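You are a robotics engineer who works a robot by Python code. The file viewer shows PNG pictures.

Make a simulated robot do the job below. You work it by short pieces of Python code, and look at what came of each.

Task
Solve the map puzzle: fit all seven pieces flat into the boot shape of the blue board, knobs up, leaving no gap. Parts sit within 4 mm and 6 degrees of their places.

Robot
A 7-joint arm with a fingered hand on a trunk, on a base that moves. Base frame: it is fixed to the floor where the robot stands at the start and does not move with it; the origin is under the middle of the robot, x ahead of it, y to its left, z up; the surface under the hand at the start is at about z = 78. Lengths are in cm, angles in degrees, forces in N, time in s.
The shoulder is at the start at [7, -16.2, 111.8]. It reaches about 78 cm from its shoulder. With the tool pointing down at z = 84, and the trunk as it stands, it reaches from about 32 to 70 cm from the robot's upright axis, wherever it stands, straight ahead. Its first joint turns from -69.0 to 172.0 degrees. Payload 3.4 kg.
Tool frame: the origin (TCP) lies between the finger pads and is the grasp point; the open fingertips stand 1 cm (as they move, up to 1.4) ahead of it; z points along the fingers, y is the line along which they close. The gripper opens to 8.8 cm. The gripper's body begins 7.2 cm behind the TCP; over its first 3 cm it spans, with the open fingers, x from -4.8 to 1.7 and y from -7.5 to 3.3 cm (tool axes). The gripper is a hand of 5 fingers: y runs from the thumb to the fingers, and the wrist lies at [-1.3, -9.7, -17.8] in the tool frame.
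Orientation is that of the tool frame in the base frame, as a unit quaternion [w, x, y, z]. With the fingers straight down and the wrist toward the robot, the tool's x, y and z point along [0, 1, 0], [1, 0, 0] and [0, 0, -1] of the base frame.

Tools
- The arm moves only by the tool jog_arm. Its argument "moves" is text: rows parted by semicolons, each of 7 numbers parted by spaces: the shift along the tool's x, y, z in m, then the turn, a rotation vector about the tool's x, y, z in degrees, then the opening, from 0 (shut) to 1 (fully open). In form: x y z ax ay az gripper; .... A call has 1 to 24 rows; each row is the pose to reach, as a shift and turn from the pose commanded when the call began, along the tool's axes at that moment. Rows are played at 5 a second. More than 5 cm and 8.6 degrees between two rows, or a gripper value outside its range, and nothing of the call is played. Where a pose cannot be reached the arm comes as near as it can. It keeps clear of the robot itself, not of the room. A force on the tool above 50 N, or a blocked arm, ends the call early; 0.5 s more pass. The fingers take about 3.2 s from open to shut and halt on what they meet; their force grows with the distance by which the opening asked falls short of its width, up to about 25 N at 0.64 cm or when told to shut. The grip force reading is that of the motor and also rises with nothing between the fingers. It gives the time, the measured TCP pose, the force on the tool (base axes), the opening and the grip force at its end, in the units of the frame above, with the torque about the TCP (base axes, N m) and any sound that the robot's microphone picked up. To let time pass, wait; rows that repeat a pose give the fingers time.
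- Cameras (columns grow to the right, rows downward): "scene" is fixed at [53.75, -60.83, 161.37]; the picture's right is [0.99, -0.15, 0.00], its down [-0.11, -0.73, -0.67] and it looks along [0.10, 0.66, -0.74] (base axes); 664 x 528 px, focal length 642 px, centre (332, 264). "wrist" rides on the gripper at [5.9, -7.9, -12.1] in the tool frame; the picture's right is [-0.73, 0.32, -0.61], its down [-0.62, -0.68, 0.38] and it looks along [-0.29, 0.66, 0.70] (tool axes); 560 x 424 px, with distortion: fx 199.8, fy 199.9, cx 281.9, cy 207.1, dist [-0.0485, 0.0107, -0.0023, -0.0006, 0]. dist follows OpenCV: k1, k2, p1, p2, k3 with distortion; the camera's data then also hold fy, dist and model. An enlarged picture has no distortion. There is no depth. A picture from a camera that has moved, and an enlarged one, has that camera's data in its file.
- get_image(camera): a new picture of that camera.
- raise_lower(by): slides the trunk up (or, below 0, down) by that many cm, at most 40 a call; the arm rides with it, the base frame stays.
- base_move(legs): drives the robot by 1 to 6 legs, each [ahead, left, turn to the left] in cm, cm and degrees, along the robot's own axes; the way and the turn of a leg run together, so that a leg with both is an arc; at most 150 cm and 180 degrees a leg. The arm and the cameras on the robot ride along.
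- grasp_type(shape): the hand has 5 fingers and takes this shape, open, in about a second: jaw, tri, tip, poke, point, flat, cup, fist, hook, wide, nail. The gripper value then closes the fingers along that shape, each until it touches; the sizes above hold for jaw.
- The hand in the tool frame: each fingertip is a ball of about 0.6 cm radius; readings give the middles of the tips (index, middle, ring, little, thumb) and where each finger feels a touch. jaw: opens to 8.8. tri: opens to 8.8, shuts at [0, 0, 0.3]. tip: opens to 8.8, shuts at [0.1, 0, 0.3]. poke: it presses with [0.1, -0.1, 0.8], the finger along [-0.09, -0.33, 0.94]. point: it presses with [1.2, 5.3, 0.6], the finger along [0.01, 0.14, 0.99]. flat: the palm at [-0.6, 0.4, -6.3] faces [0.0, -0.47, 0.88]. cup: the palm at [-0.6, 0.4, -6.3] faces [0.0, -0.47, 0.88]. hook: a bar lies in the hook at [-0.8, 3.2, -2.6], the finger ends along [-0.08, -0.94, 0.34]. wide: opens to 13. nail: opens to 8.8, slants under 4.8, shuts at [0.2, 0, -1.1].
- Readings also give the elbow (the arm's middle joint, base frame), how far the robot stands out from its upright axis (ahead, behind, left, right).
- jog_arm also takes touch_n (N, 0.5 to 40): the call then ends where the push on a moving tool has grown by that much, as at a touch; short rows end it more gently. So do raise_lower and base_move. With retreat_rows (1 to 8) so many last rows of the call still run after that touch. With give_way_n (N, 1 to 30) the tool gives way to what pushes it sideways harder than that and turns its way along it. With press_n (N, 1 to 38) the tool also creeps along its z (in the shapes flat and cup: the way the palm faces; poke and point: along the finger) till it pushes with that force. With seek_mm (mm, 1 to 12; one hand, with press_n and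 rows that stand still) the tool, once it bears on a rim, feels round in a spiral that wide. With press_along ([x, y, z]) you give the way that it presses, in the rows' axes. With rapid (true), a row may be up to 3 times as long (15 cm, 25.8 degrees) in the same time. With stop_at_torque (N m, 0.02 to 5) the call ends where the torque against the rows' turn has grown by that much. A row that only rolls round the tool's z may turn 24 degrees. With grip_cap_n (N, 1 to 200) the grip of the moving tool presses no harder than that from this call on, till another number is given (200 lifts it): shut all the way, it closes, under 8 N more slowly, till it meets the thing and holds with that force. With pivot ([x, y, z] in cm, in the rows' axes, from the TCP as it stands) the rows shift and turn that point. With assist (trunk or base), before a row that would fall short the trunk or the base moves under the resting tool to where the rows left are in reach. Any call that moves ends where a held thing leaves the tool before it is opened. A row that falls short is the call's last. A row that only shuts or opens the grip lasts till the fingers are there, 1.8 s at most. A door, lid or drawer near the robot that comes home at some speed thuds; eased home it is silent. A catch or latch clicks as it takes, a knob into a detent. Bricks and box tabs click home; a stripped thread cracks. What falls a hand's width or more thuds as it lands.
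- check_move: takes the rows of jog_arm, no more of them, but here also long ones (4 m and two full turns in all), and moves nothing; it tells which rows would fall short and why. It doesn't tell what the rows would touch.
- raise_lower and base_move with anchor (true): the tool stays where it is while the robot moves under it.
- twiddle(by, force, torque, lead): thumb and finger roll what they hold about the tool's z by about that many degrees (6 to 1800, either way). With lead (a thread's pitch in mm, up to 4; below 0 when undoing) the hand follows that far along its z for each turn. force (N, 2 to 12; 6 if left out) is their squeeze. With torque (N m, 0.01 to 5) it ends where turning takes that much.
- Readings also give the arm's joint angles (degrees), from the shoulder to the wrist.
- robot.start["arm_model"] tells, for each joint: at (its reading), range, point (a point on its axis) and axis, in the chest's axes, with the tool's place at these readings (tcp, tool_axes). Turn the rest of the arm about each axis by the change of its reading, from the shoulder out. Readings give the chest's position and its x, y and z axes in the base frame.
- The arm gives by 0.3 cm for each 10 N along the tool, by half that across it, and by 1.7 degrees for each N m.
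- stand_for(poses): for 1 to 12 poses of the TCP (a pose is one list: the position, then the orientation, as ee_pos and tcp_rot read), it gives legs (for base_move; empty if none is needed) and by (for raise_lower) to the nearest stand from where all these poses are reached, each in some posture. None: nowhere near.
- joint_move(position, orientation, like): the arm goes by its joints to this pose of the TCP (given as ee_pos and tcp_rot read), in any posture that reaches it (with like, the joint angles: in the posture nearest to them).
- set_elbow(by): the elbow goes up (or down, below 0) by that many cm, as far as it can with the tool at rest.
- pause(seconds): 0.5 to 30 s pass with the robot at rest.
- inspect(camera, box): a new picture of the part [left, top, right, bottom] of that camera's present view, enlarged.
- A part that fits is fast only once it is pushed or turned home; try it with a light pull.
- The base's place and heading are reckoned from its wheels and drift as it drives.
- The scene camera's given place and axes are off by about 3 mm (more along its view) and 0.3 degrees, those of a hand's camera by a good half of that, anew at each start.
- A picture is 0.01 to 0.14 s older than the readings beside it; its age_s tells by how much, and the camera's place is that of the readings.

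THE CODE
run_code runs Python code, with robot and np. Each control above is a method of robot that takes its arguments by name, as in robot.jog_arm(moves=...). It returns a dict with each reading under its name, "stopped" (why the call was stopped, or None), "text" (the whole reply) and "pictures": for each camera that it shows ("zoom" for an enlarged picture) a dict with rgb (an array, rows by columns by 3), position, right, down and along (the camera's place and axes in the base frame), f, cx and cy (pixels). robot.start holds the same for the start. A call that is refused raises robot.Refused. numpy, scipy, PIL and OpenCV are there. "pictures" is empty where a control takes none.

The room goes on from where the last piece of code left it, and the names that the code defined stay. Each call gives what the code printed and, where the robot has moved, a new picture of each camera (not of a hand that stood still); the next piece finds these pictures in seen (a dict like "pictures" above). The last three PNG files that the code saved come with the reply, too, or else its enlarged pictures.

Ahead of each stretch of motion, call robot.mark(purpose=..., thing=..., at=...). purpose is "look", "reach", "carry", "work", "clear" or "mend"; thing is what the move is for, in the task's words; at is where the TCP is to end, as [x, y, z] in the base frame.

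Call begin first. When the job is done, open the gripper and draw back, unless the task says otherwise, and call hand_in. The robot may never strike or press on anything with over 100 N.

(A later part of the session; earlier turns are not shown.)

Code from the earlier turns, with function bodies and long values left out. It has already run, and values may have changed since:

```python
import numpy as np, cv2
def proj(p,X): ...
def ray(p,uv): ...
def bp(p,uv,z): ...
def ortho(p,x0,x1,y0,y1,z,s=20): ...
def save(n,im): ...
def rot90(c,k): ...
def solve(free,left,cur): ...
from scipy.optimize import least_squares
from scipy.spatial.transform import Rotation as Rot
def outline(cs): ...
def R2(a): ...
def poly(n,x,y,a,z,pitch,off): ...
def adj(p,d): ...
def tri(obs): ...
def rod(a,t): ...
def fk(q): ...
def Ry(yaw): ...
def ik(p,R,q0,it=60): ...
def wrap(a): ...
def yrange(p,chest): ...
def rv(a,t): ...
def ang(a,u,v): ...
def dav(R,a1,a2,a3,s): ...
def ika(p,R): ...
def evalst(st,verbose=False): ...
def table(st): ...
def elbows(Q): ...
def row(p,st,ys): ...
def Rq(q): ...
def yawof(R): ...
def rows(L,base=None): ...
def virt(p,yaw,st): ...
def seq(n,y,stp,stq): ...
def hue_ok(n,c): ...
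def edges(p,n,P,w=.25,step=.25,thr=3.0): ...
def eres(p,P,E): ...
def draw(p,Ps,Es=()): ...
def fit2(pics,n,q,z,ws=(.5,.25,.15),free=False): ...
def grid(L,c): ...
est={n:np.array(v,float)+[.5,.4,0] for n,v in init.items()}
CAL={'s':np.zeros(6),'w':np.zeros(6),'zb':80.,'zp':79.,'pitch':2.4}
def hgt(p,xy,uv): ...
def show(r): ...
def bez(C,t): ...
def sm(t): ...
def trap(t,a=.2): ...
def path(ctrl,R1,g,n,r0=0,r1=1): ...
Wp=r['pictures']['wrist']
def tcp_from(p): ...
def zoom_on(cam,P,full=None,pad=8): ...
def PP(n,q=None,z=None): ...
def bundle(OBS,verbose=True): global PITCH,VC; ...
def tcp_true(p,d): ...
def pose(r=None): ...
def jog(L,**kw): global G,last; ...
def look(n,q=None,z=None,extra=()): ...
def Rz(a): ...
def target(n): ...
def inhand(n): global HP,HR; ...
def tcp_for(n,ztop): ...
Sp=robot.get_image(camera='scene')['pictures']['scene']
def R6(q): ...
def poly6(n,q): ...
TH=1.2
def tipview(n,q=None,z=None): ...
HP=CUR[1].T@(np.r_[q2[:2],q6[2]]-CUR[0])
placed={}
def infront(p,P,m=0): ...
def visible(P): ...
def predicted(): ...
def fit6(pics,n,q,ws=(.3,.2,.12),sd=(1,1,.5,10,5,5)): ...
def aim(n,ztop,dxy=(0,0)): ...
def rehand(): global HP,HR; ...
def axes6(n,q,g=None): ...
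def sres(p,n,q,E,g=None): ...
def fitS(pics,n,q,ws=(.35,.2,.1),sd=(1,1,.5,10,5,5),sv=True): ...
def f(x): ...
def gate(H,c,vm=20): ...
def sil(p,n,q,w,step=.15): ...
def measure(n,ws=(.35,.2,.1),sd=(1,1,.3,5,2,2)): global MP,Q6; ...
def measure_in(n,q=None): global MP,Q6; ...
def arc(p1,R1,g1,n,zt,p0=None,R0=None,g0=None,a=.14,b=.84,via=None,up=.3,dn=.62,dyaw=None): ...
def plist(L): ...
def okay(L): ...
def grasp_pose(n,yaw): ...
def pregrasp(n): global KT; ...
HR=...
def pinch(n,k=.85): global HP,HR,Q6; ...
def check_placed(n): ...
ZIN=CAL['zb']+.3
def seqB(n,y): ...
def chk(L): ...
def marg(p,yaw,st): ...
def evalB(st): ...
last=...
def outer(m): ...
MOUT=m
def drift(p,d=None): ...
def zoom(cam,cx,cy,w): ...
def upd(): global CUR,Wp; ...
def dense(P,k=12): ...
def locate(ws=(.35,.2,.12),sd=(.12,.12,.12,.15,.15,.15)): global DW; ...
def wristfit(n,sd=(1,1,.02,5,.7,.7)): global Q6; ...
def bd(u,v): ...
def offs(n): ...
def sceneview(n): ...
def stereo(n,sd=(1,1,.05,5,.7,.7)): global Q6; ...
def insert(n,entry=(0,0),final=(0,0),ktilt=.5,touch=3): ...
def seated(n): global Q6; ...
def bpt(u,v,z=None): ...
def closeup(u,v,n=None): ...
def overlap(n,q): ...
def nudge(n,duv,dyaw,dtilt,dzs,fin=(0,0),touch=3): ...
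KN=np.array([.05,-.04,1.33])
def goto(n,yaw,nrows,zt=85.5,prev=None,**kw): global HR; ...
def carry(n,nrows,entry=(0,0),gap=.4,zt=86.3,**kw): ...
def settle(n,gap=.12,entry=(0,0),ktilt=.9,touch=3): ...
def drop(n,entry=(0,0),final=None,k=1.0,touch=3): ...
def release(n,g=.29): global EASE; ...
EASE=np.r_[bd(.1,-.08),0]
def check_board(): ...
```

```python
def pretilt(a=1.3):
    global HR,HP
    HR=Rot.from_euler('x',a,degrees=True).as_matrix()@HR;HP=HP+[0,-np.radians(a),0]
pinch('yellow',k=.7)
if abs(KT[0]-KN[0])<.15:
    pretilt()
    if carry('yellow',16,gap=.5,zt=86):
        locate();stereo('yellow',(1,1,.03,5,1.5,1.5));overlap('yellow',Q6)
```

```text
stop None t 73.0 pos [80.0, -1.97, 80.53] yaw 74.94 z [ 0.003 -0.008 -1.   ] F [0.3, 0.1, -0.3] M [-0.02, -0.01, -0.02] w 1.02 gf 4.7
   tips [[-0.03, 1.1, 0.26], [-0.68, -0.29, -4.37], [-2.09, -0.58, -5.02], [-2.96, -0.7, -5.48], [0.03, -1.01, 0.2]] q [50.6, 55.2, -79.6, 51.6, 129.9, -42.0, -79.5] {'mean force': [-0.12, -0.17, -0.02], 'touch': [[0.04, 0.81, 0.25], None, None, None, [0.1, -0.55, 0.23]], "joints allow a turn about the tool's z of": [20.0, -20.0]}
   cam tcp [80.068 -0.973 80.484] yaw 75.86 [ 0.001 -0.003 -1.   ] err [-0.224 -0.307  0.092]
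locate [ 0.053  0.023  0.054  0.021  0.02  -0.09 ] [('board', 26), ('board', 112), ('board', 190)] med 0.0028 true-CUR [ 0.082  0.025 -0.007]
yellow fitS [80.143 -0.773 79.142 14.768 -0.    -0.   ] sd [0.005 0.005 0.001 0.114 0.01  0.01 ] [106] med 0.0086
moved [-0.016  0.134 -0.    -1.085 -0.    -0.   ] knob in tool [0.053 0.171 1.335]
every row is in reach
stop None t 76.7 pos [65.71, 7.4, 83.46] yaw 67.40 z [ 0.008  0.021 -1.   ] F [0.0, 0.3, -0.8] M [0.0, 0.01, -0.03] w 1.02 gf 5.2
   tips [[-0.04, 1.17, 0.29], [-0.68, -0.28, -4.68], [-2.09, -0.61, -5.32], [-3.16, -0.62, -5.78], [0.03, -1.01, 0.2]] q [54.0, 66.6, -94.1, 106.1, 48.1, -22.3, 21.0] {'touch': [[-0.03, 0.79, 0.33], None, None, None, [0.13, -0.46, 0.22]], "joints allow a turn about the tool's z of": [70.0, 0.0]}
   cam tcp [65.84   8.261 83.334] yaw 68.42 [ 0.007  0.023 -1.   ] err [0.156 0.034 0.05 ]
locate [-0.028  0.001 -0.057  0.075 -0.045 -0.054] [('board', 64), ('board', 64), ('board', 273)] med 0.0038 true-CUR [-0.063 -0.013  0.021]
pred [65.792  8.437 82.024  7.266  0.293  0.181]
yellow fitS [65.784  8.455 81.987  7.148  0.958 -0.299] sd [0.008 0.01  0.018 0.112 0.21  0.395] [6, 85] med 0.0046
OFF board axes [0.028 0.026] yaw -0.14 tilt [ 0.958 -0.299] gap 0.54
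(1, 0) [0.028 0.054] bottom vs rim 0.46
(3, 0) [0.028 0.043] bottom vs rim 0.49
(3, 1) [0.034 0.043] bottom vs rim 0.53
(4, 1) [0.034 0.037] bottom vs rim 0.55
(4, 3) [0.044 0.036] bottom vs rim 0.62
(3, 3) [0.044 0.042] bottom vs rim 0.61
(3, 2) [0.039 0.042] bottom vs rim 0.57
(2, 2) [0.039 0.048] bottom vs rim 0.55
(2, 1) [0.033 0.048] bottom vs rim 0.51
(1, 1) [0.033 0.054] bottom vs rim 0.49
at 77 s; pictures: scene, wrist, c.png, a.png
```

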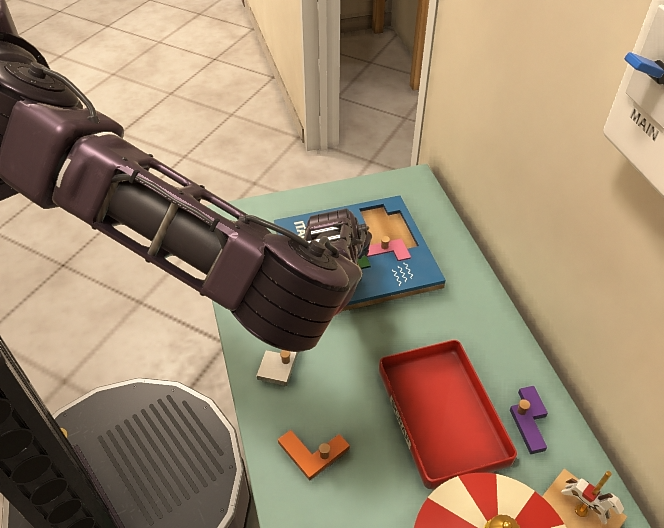

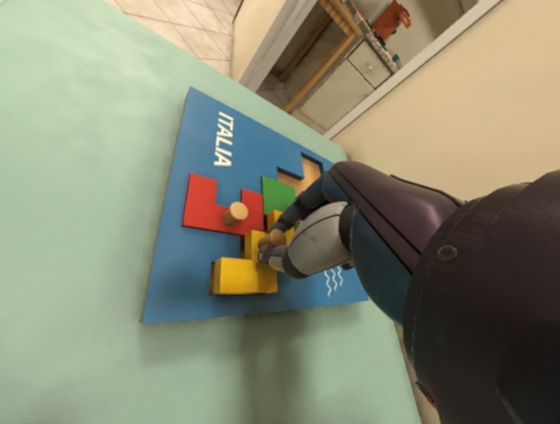

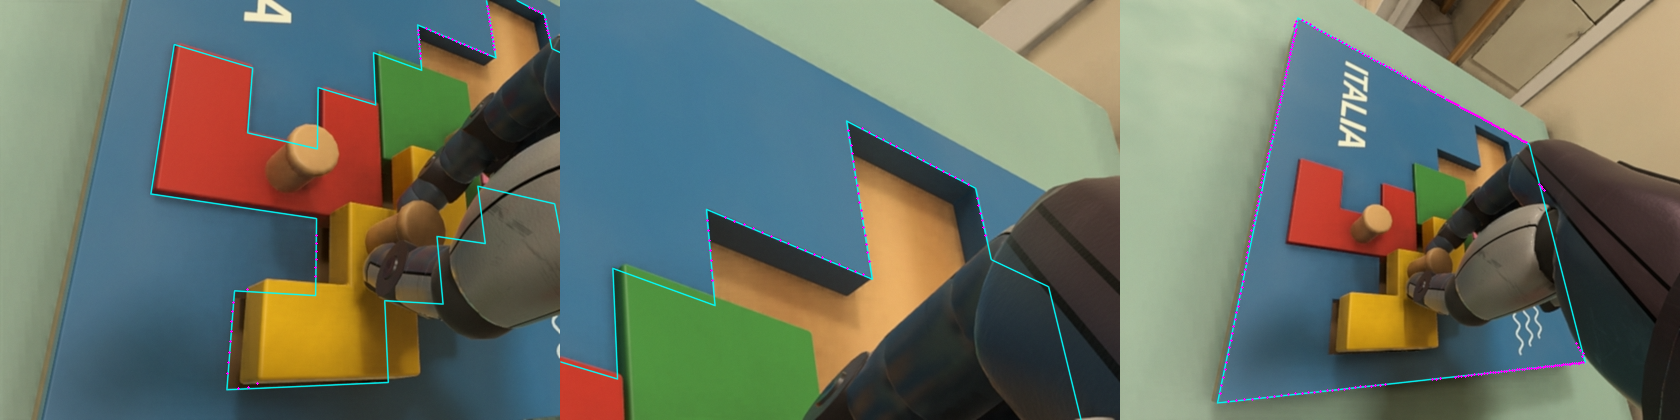

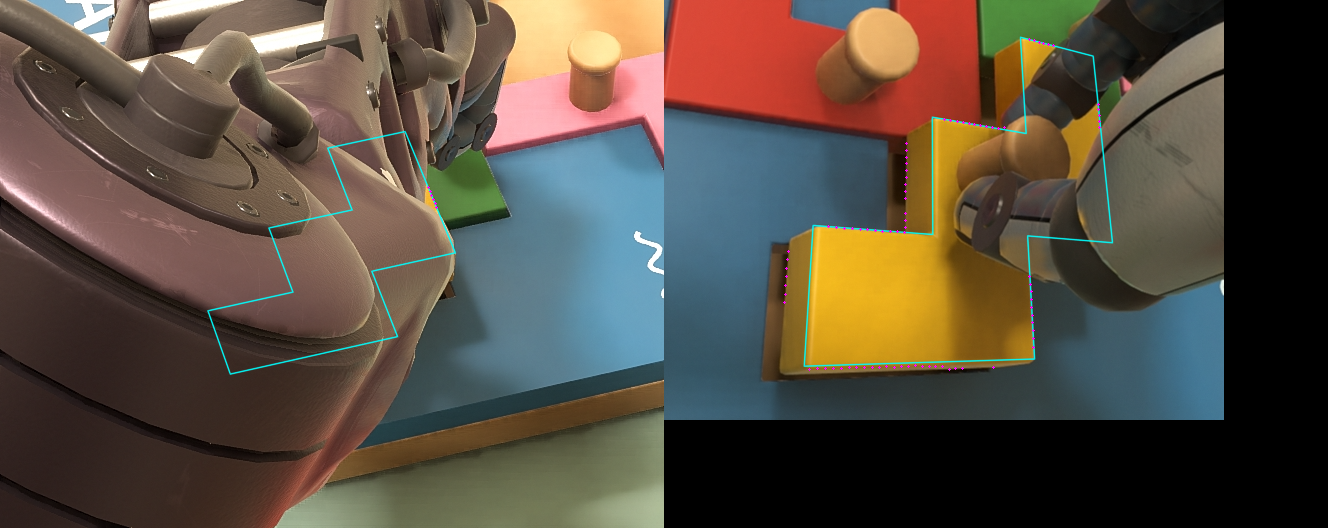

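```python
def lower(n,gap=.12,entry=(0,0),touch=3):
    t=target(n);bot=Q6[:3]-R6(Q6)[:,2]*TH*.8;d=np.r_[t[:2]+bd(*entry)-bot[:2],CAL['zb']+TH+gap-Q6[2]];dy=wrap(t[2]-Q6[3]);dy=dy if abs(dy)>.3 else 0
    jog([(CUR[0]+d*[s,s,sz],Rz(dy*s)@CUR[1],0) for s,sz in[(1,.25),(1,.7),(1,1)]],touch_n=touch)
rehand();lower('yellow',entry=(0,-.01));locate();o=stereo('yellow',(.04,.04,.02,.4,.5,.5));overlap('yellow',Q6)
if not last['stopped'] and np.abs(o).max()<.14 and abs(wrap(Q6[3]-target('yellow')[2]))<.6:
    rehand();drop('yellow',(0,-.01),k=.9);seated('yellow');overlap('yellow',Q6)
```

```text
HP [0.067 0.162 1.372]
stop None t 77.7 pos [65.56, 7.54, 83.15] yaw 67.40 z [ 0.008  0.021 -1.   ] F [-0.5, -0.2, -0.7] M [0.03, 0.02, 0.0] w 1.02 gf 5.2
   tips [[-0.04, 1.17, 0.29], [-0.68, -0.28, -4.68], [-2.09, -0.61, -5.32], [-3.16, -0.62, -5.78], [0.03, -1.01, 0.2]] q [53.5, 66.3, -94.0, 105.7, 47.5, -21.9, 21.2] {'touch': [[-0.07, 0.8, 0.29], None, None, None, [0.15, -0.52, 0.18]], "joints allow a turn about the tool's z of": [70.0, 0.0]}
   cam tcp [65.745  8.437 82.976] yaw 68.56 [ 0.007  0.023 -1.   ] err [-0.067  0.232  0.062]
locate [-0.004  0.108 -0.124  0.002  0.051  0.018] [('board', 58), ('board', 64), ('board', 274)] med 0.0029 true-CUR [-0.021 -0.155  0.046]
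pred [65.731  8.489 81.655  7.286  0.942 -0.253]
yellow fitS [65.731  8.491 81.649  7.2    0.92  -0.333] sd [0.007 0.007 0.014 0.1   0.188 0.297] [6, 89] med 0.0061
OFF board axes [-0.02   0.069] yaw -0.08 tilt [ 0.92  -0.333] gap 0.20
(1, 0) [-0.016  0.093] bottom vs rim 0.12
(3, 0) [-0.016  0.086] bottom vs rim 0.16
(3, 1) [-0.013  0.085] bottom vs rim 0.19
(4, 1) [-0.013  0.082] bottom vs rim 0.21
(4, 3) [-0.006  0.081] bottom vs rim 0.28
(3, 3) [-0.006  0.085] bottom vs rim 0.27
(3, 2) [-0.009  0.085] bottom vs rim 0.23
(2, 2) [-0.009  0.088] bottom vs rim 0.21
(2, 1) [-0.013  0.089] bottom vs rim 0.17
(1, 1) [-0.013  0.092] bottom vs rim 0.16
HP [0.068 0.164 1.378]
shift [ 0.022 -0.082]
stop stopped in row 6: the force on the tool changed by as much as was asked; the commanded pose now lies on the row's line, as far along as the tool got t 79.3 pos [65.71, 7.47, 82.58] yaw 67.40 z [ 0.009  0.023 -1.   ] F [-0.3, -0.1, 0.6] M [0.04, -0.01, 0.01] w 1.04 gf 5.3
   tips [[0.0, 1.25, 0.33], [-0.68, -0.28, -4.68], [-2.09, -0.61, -5.32], [-3.16, -0.62, -5.78], [0.16, -0.86, 0.17]] q [52.9, 65.9, -94.0, 104.7, 47.4, -21.2, 21.0] {'touch': [[0.0, 0.83, 0.21], None, None, None, [0.11, -0.56, 0.19]], "joints allow a turn about the tool's z of": [70.0, 0.0], 'stopped in row 6': "the force on the tool changed by as much as was asked; the commanded pose now lies on the row's line, as far along as the tool got"}
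   cam tcp [65.903  8.36  82.546] yaw 68.54 [ 0.009  0.023 -1.   ] err [0.135 0.005 0.691]
locate [-0.077  0.075 -0.126 -0.004 -0.026  0.026] [('board', 63), ('board', 64), ('board', 270)] med 0.0027 true-CUR [-0.107 -0.132  0.003]
pred [65.803  8.438 81.175  7.174  0.947 -0.448]
yellow fit6 [65.819  8.408 81.312  7.499 -1.202 -0.016] sd [0.021 0.019 0.038 0.217 0.327 0.684] [6, 100] med 0.0059
off target [ 0.059 -0.017] yaw 0.22 top above board [1.15 1.14 1.09 1.08 0.98 0.99 1.04 1.04 1.09 1.1 ]
OFF board axes [ 0.056 -0.025] yaw 0.22 tilt [-1.202 -0.016] gap -0.14
(1, 0) [ 0.067 -0.062] bottom vs rim -0.05
(3, 0) [ 0.067 -0.045] bottom vs rim -0.06
(3, 1) [ 0.057 -0.045] bottom vs rim -0.11
(4, 1) [ 0.057 -0.036] bottom vs rim -0.12
(4, 3) [ 0.04  -0.037] bottom vs rim -0.22
(3, 3) [ 0.04  -0.046] bottom vs rim -0.21
(3, 2) [ 0.049 -0.045] bottom vs rim -0.16
(2, 2) [ 0.049 -0.054] bottom vs rim -0.16
(2, 1) [ 0.058 -0.054] bottom vs rim -0.11
(1, 1) [ 0.058 -0.063] bottom vs rim -0.10
at 79 s; pictures: scene, wrist, c.png, a.png
```

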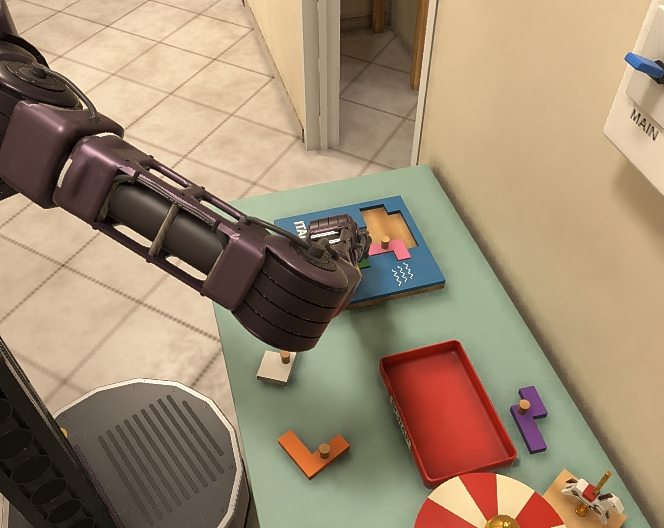

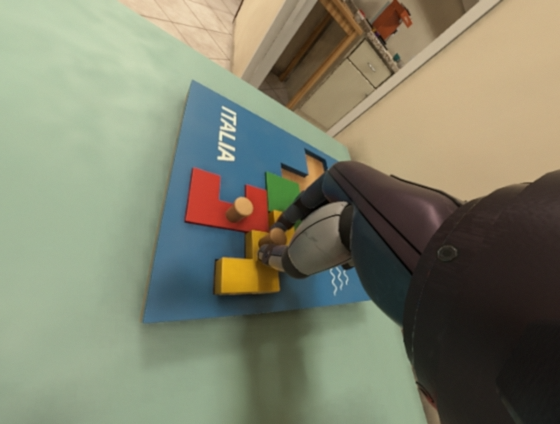

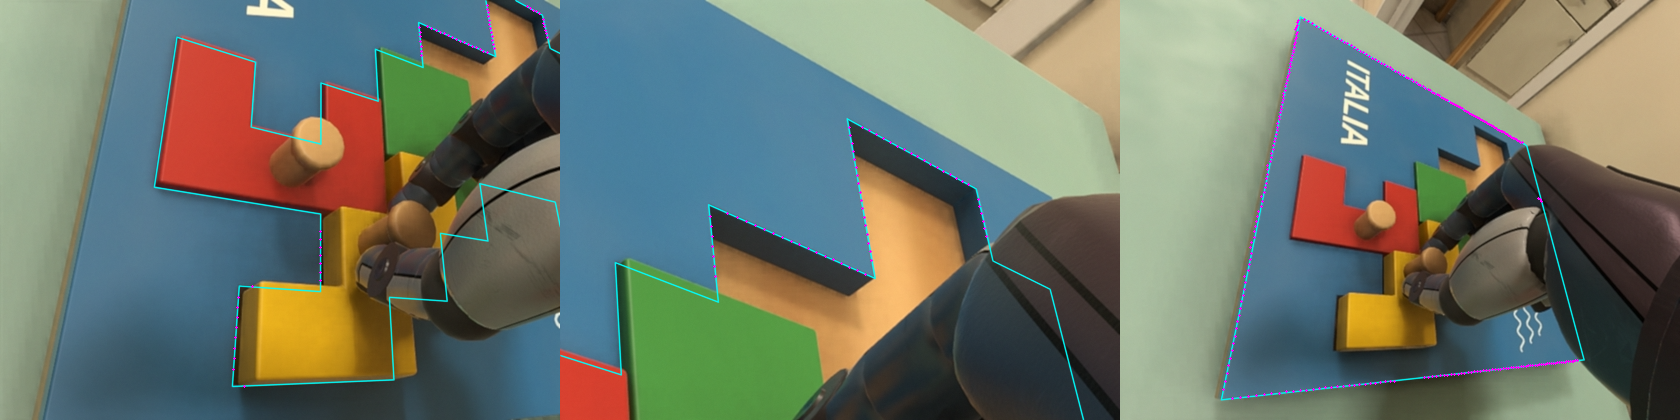

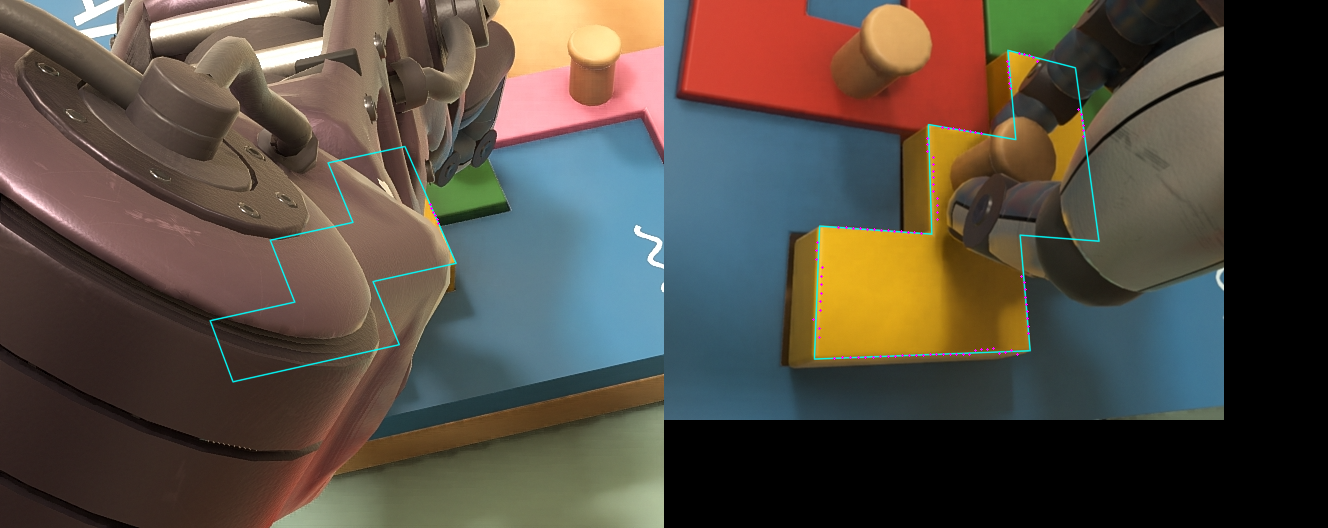

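```python
nudge('yellow',(-.06,.055),0,(0,0),[.02,-.05,-.18,-.38,-.6,-.72])
seated('yellow');overlap('yellow',Q6)
```

```text
stop stopped in row 6: the force on the tool changed by as much as was asked; the commanded pose now lies on the row's line, as far along as the tool got t 81.0 pos [65.5, 7.45, 82.49] yaw 67.40 z [ 0.011  0.022 -1.   ] F [0.2, 2.0, 1.8] M [0.02, -0.01, 0.02] w 0.96 gf 4.8
   tips [[-0.01, 1.15, 0.31], [-0.68, -0.28, -4.68], [-2.11, -0.35, -5.41], [-3.12, -0.5, -5.82], [0.16, -0.86, 0.17]] q [52.4, 65.7, -93.7, 104.6, 46.8, -21.2, 21.4] {'touch': [[0.11, 0.91, 0.27], None, None, None, [0.14, -0.4, 0.2]], "joints allow a turn about the tool's z of": [70.0, 0.0], 'stopped in row 6': "the force on the tool changed by as much as was asked; the commanded pose now lies on the row's line, as far along as the tool got"}
   cam tcp [65.695  8.494 82.5  ] yaw 68.44 [ 0.009  0.023 -1.   ] err [-0.141  0.087  0.674]
locate [-0.038  0.222 -0.038  0.069 -0.101 -0.008] [('board', 59), ('board', 64), ('board', 261)] med 0.0039 true-CUR [-0.002 -0.193 -0.097]
pred [65.701  8.511 81.029  7.081  0.948 -0.475]
yellow fit6 [65.82   8.489 81.046  7.133  0.041 -0.342] sd [0.019 0.021 0.039 0.301 0.544 0.608] [10, 86] med 0.0071
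off target [0.061 0.063] yaw -0.15 top above board [0.78 0.81 0.81 0.82 0.82 0.81 0.81 0.79 0.79 0.78]
OFF board axes [0.068 0.055] yaw -0.15 tilt [ 0.041 -0.342] gap -0.40
(1, 0) [0.066 0.065] bottom vs rim -0.42
(3, 0) [0.066 0.052] bottom vs rim -0.39
(3, 1) [0.072 0.052] bottom vs rim -0.39
(4, 1) [0.072 0.046] bottom vs rim -0.38
(4, 3) [0.085 0.046] bottom vs rim -0.38
(3, 3) [0.085 0.052] bottom vs rim -0.39
(3, 2) [0.078 0.052] bottom vs rim -0.39
(2, 2) [0.078 0.058] bottom vs rim -0.41
(2, 1) [0.072 0.058] bottom vs rim -0.41
(1, 1) [0.072 0.065] bottom vs rim -0.42
at 81 s; pictures: scene, wrist, c.png, a.png
```

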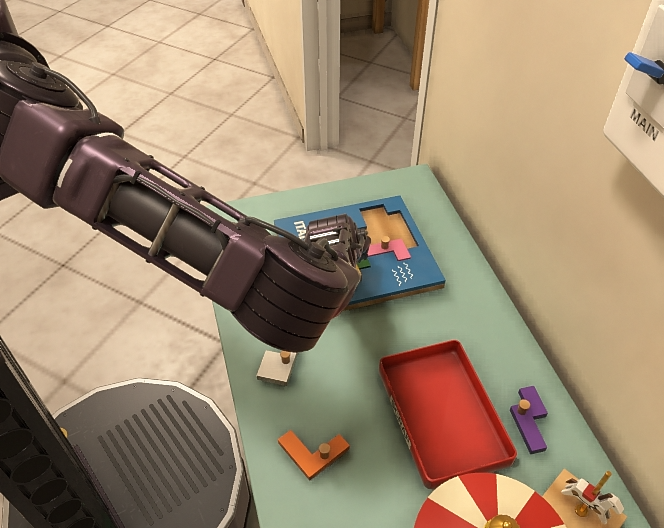

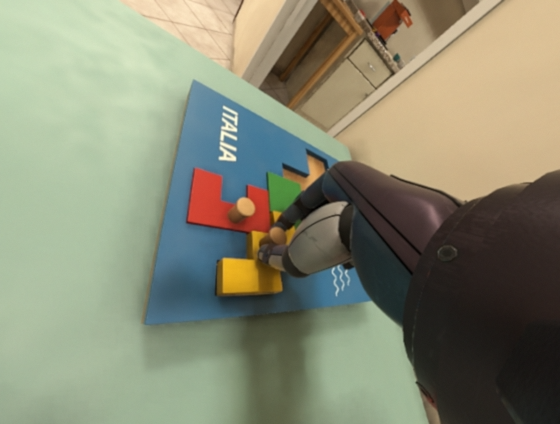

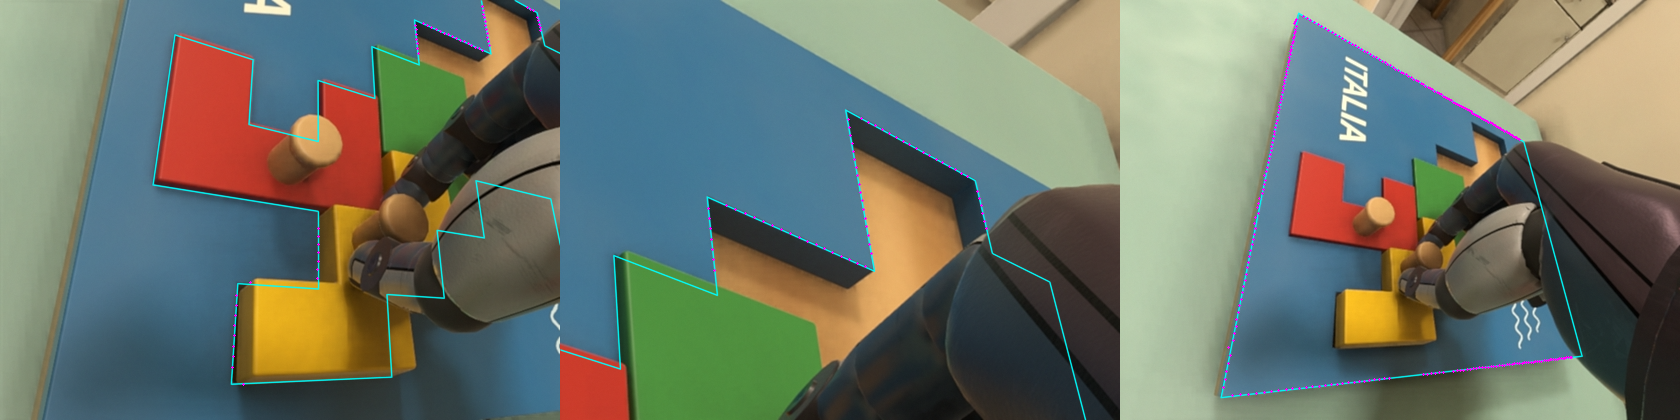

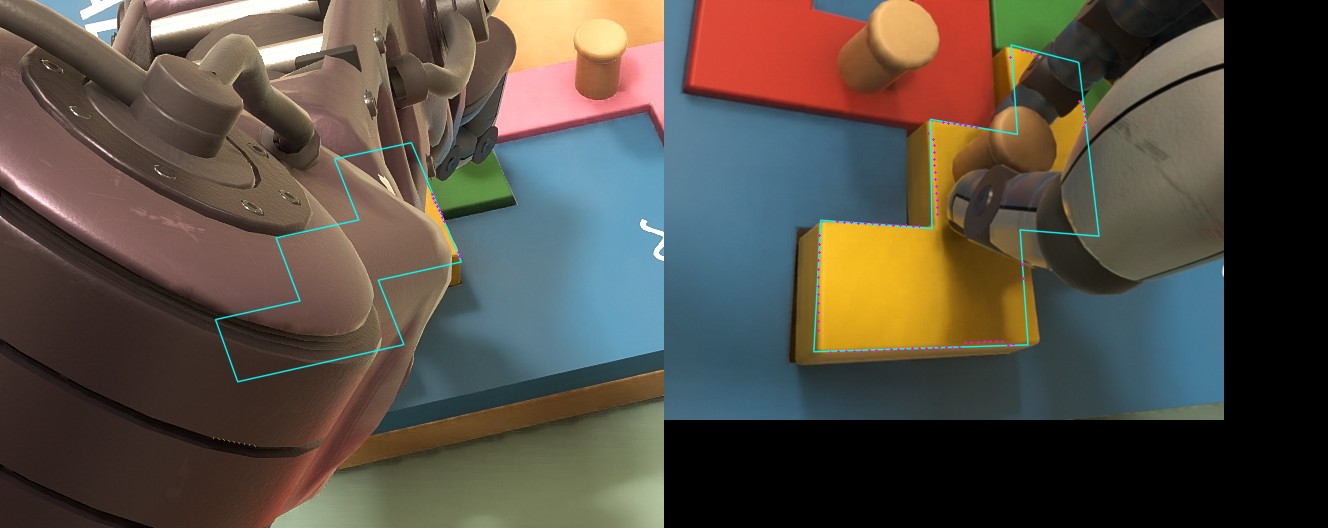

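```python
q=Q6.copy();q[2]=81.35;q[4]=-2;q[5]=-2
qa=fit6(MP,'yellow',q,(.4,.25,.12),(1,1,.3,3,4,4));overlap('yellow',qa)
closeup(2.2,.6)
a=MP[1];save('c.png',cv2.resize(a['rgb'],None,fx=2.4,fy=2.4,interpolation=cv2.INTER_CUBIC))
```

```text
yellow fit6 [65.751  8.463 81.19   7.583 -4.421 -3.08 ] sd [0.021 0.021 0.04  0.206 0.306 0.583] [5, 99] med 0.0037
(1, 0) [ 0.064 -0.074] bottom vs rim -0.11
(3, 0) [ 0.059 -0.041] bottom vs rim 0.09
(3, 1) [ 0.051 -0.05 ] bottom vs rim -0.11
(4, 1) [ 0.049 -0.033] bottom vs rim -0.00
(4, 3) [ 0.033 -0.049] bottom vs rim -0.39
(3, 3) [ 0.035 -0.065] bottom vs rim -0.49
(3, 2) [ 0.043 -0.057] bottom vs rim -0.29
(2, 2) [ 0.046 -0.074] bottom vs rim -0.40
(2, 1) [ 0.054 -0.065] bottom vs rim -0.20
(1, 1) [ 0.056 -0.082] bottom vs rim -0.30
at 81 s; pictures: a.png, b.png, c.png
```

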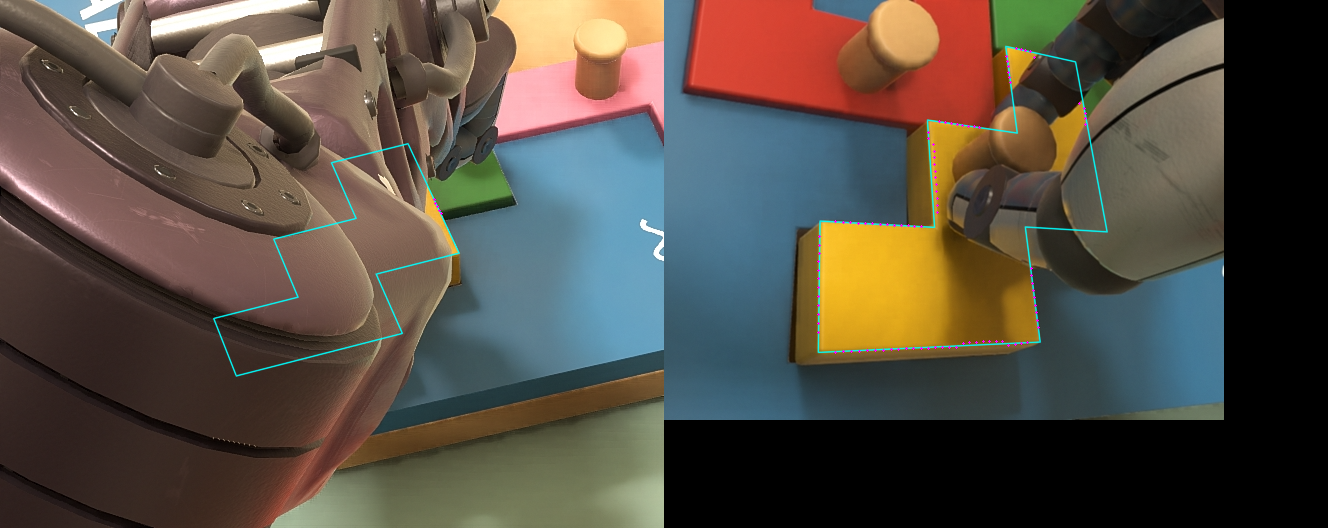

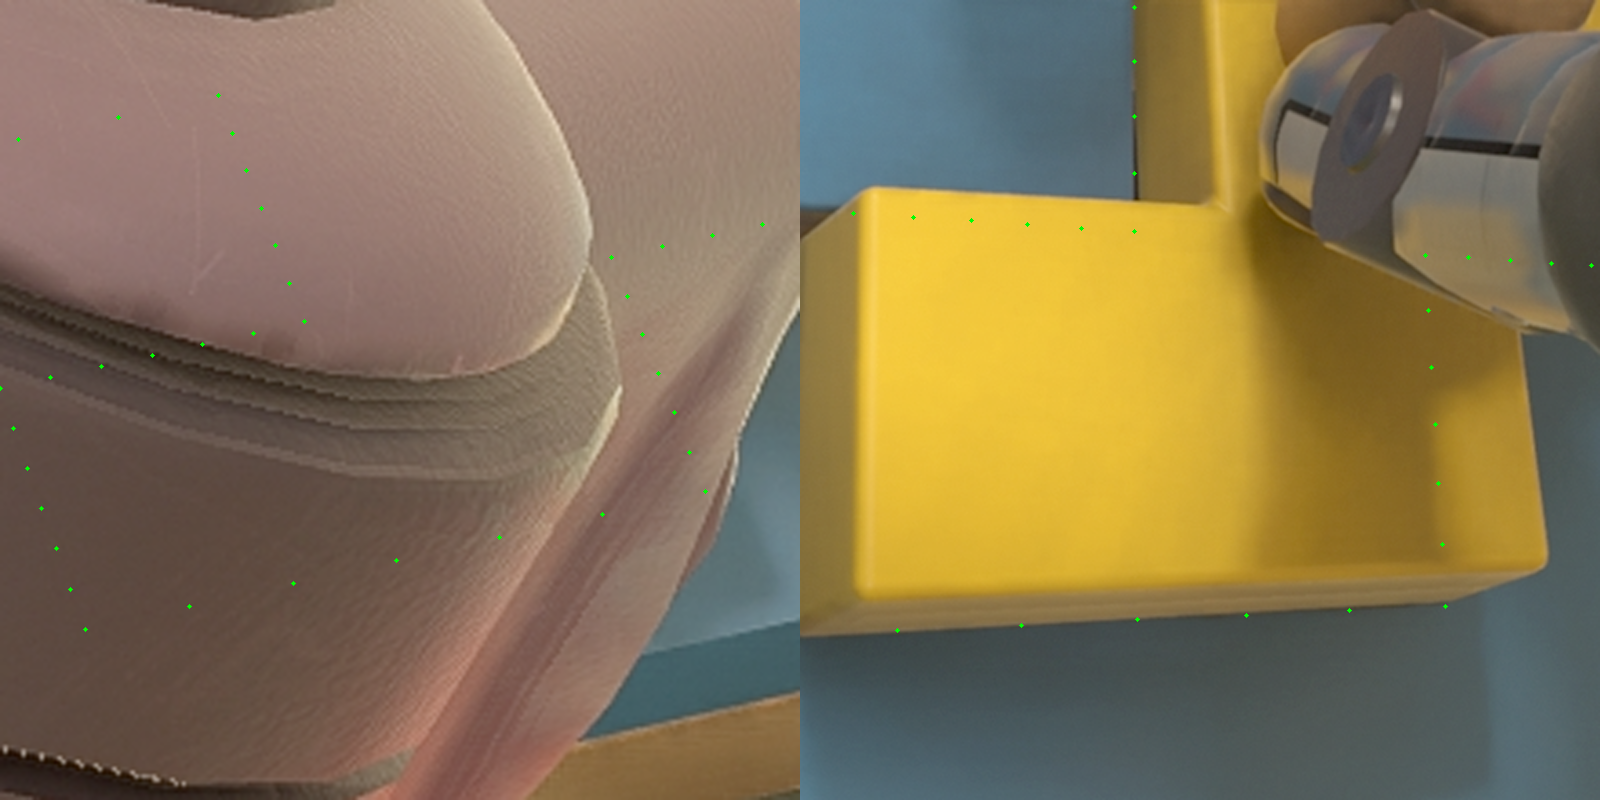

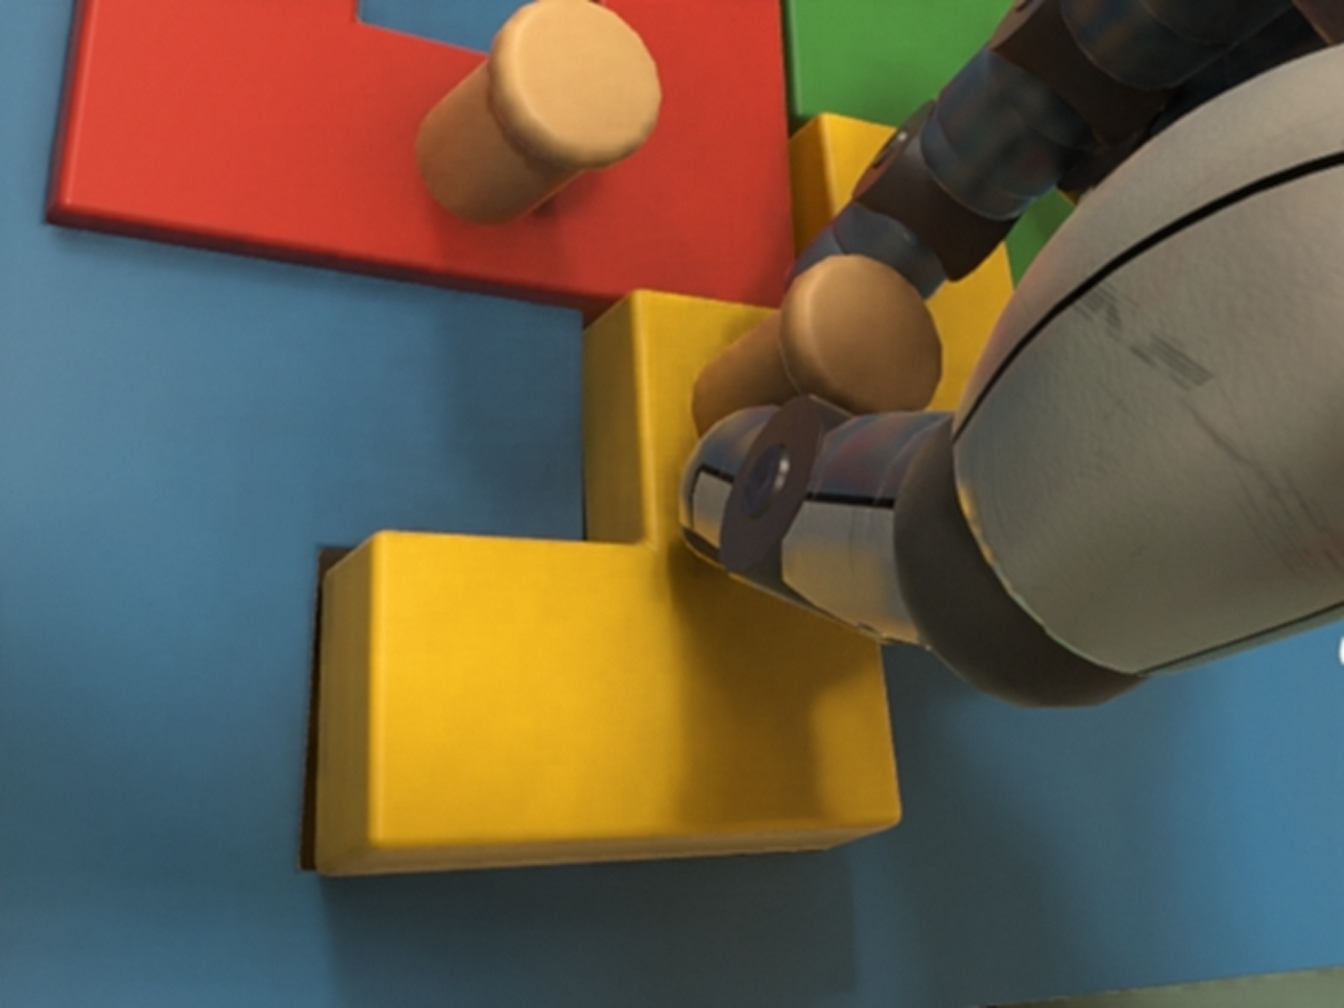

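```python
robot.mark(purpose='mend',thing='yellow piece',at=tcp_for('yellow',ZIN)[0].tolist())
jog([(CUR[0]+np.r_[bd(-.01,.04),.15],CUR[1],0),(CUR[0]+np.r_[bd(-.05,.09),.27],CUR[1],0)])
Q6=qa;rehand();locate()
def both(n,sd=(1,1,.15,3,4,4)):
    global Q6,MP
    p,R=tcp_true(Wp,DW);q=predicted();q[:3]=p+R@HP;P=poly6(n,q);print('pred',q);P=np.vstack([P,P-[0,0,1.2]])
    MP=[adj(zoom_on('scene',P,Sp),CAL['s']),adj(zoom_on('wrist',P,Wp,pad=10),DW)]
    q1=fit6(MP,n,q,(.4,.25,.12),sd);q2=fitS(MP,n,q1,(.25,.15,.08),sd);return q1,q2
HP=np.array([.03,.16,1.37])
q1,q2=both('yellow');overlap('yellow',q1);overlap('yellow',q2)
save('c.png',cv2.resize(MP[1]['rgb'],None,fx=2.4,fy=2.4,interpolation=cv2.INTER_CUBIC))
```

```text
stop None t 82.0 pos [65.68, 7.51, 82.61] yaw 67.40 z [ 0.01  0.02 -1.  ] F [0.1, 0.5, -0.2] M [0.01, -0.04, -0.05] w 0.91 gf 5.4
   tips [[0.17, 1.18, 0.32], [-0.68, -0.28, -4.68], [-2.11, -0.35, -5.41], [-3.12, -0.5, -5.82], [0.07, -1.03, 0.31]] q [52.8, 65.8, -93.7, 104.8, 47.2, -21.6, 21.2] {'touch': [[-0.01, 0.75, 0.31], None, None, None, [0.1, -0.48, 0.35]], "joints allow a turn about the tool's z of": [70.0, 0.0]}
   cam tcp [65.775  8.339 82.444] yaw 68.42 [ 0.008  0.022 -1.   ] err [ 0.141 -0.238 -0.326]
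HP [0.133 0.26  1.163]
locate [ 0.096  0.007 -0.126  0.031 -0.039 -0.056] [('board', 66), ('board', 64), ('board', 267)] med 0.0024 true-CUR [ 0.004 -0.062  0.139]
pred [65.82   8.467 81.217  7.583 -4.414 -3.076]
yellow fit6 [65.793  8.42  81.295  7.195 -1.126 -1.169] sd [0.025 0.021 0.042 0.2   0.327 0.644] [3, 101] med 0.0042
yellow fitS [65.803  8.486 81.101  6.836  1.252 -2.403] sd [0.009 0.011 0.022 0.106 0.481 0.789] [9, 95] med 0.0042
(1, 0) [ 0.048 -0.03 ] bottom vs rim -0.14
(3, 0) [ 0.047 -0.037] bottom vs rim -0.05
(3, 1) [ 0.051 -0.037] bottom vs rim -0.11
(4, 1) [ 0.051 -0.041] bottom vs rim -0.06
(4, 3) [ 0.059 -0.042] bottom vs rim -0.17
(3, 3) [ 0.059 -0.039] bottom vs rim -0.21
(3, 2) [ 0.055 -0.038] bottom vs rim -0.15
(2, 2) [ 0.055 -0.035] bottom vs rim -0.20
(2, 1) [ 0.051 -0.034] bottom vs rim -0.14
(1, 1) [ 0.052 -0.031] bottom vs rim -0.19
(1, 0) [0.081 0.103] bottom vs rim -0.56
(3, 0) [0.076 0.065] bottom vs rim -0.35
(3, 1) [0.094 0.065] bottom vs rim -0.31
(4, 1) [0.091 0.045] bottom vs rim -0.21
(4, 3) [0.126 0.044] bottom vs rim -0.13
(3, 3) [0.128 0.063] bottom vs rim -0.23
(3, 2) [0.111 0.063] bottom vs rim -0.27
(2, 2) [0.113 0.083] bottom vs rim -0.38
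(2, 1) [0.095 0.083] bottom vs rim -0.42
(1, 1) [0.098 0.103] bottom vs rim -0.52
at 82 s; pictures: scene, wrist, a.png, c.png
```

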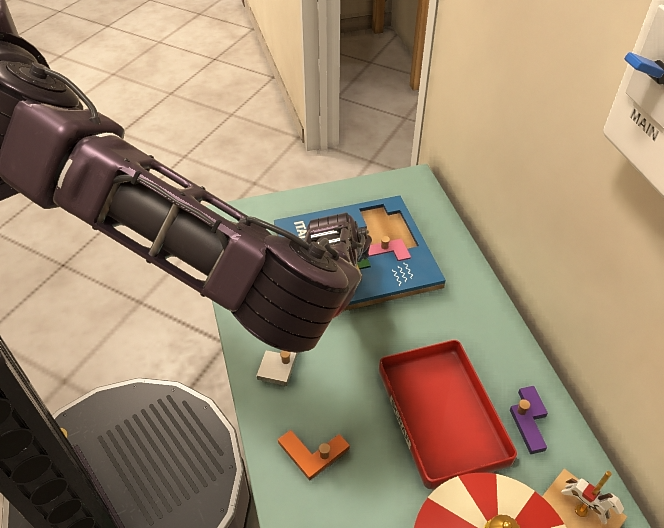

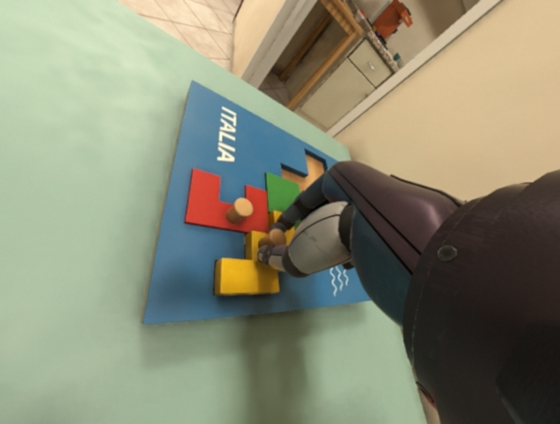

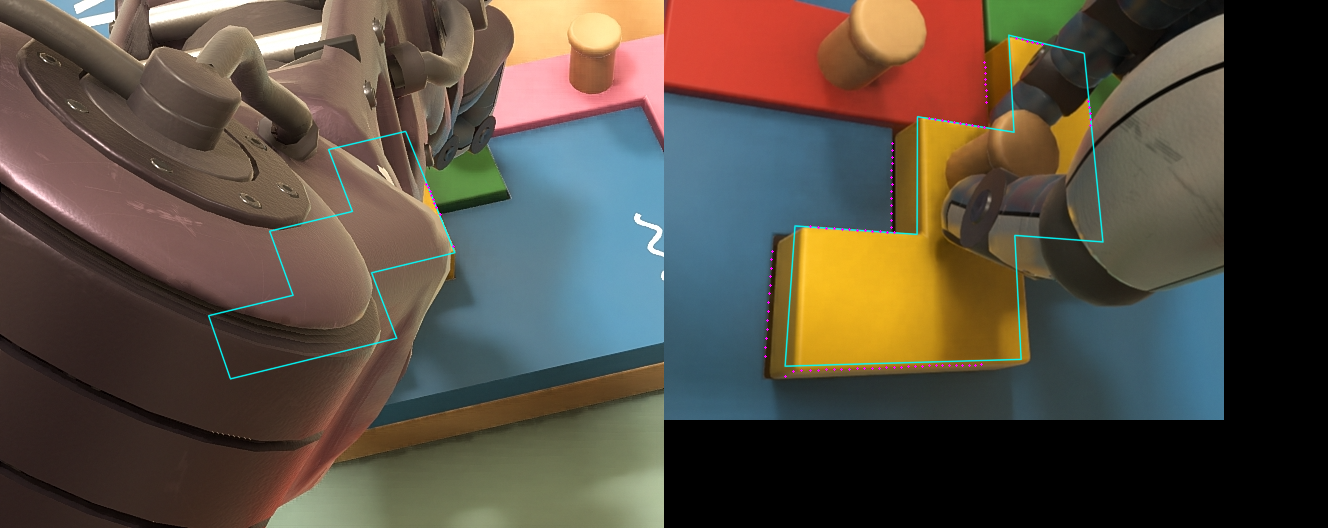

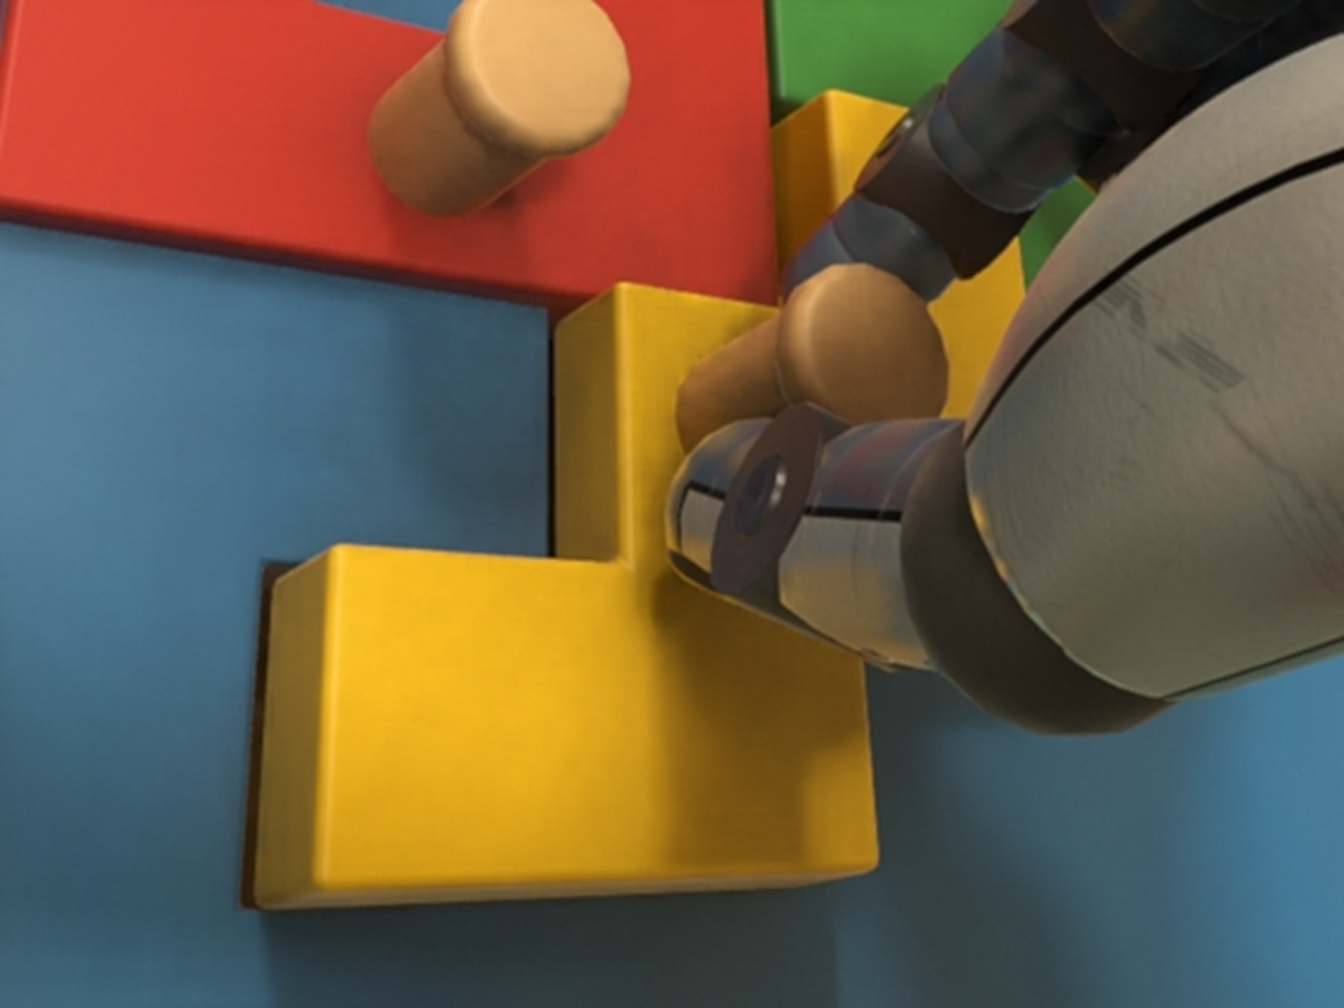

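```python
Q6=q1;rehand()
d=bd(-.12,.1)
jog([(CUR[0]+np.r_[d*s,dz],CUR[1],0) for s,dz in[(.7,.01),(1,0),(1,-.06),(1,-.2),(1,-.4),(.8,-.62),(.6,-.77)]],touch_n=3)
def seated(n):
    global Q6,MP
    locate();p,R=tcp_true(Wp,DW);q=predicted();q[:3]=p+R@HP;P=poly6(n,q);print('pred',q)
    MP=[adj(zoom_on('scene',P,Sp),CAL['s']),adj(zoom_on('wrist',P,Wp,pad=14),DW)]
    Q6=fit6(MP,n,q,(.4,.25,.12),(1,1,.2,3,3,3));offs(n);overlap(n,Q6)
seated('yellow')
```

```text
HP [0.039 0.108 1.291]
stop None t 84.0 pos [65.56, 7.5, 81.9] yaw 67.40 z [ 0.009  0.023 -1.   ] F [0.6, -0.8, 0.4] M [0.02, 0.0, 0.0] w 0.9 gf 5.1
   tips [[-0.01, 1.21, 0.33], [-0.68, -0.28, -4.68], [-2.11, -0.35, -5.41], [-3.12, -0.5, -5.82], [0.07, -1.03, 0.31]] q [51.5, 65.0, -93.3, 103.8, 45.9, -20.9, 21.9] {'touch': [[-0.03, 0.77, 0.3], None, None, None, [-0.08, -0.5, 0.28]], "joints allow a turn about the tool's z of": [70.0, 0.0]}
   cam tcp [65.698  8.44  81.977] yaw 68.41 [ 0.008  0.022 -1.   ] err [0.002 0.05  0.304]
locate [-0.103  0.136  0.034  0.121 -0.09  -0.018] [('board', 72), ('board', 62), ('board', 263)] med 0.0040 true-CUR [-0.045 -0.071 -0.146]
pred [65.666  8.514 80.543  7.183 -1.112 -1.185]
yellow fit6 [65.702  8.481 80.575  7.273 -1.206 -1.764] sd [0.023 0.021 0.041 0.2   0.329 0.637] [4, 100] med 0.0051
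OFF board axes [-0.051  0.062] yaw -0.01 tilt [-1.206 -1.764] gap -0.87
(1, 0) [-0.018  0.033] bottom vs rim -0.88
(3, 0) [-0.02   0.034] bottom vs rim -0.75
(3, 1) [-0.018  0.033] bottom vs rim -0.81
(4, 1) [-0.019  0.033] bottom vs rim -0.74
(4, 3) [-0.017  0.032] bottom vs rim -0.86
(3, 3) [-0.016  0.031] bottom vs rim -0.92
(3, 2) [-0.017  0.032] bottom vs rim -0.86
(2, 2) [-0.016  0.032] bottom vs rim -0.93
(2, 1) [-0.018  0.033] bottom vs rim -0.87
(1, 1) [-0.017  0.032] bottom vs rim -0.94
at 84 s; pictures: scene, wrist, c.png, a.png
```

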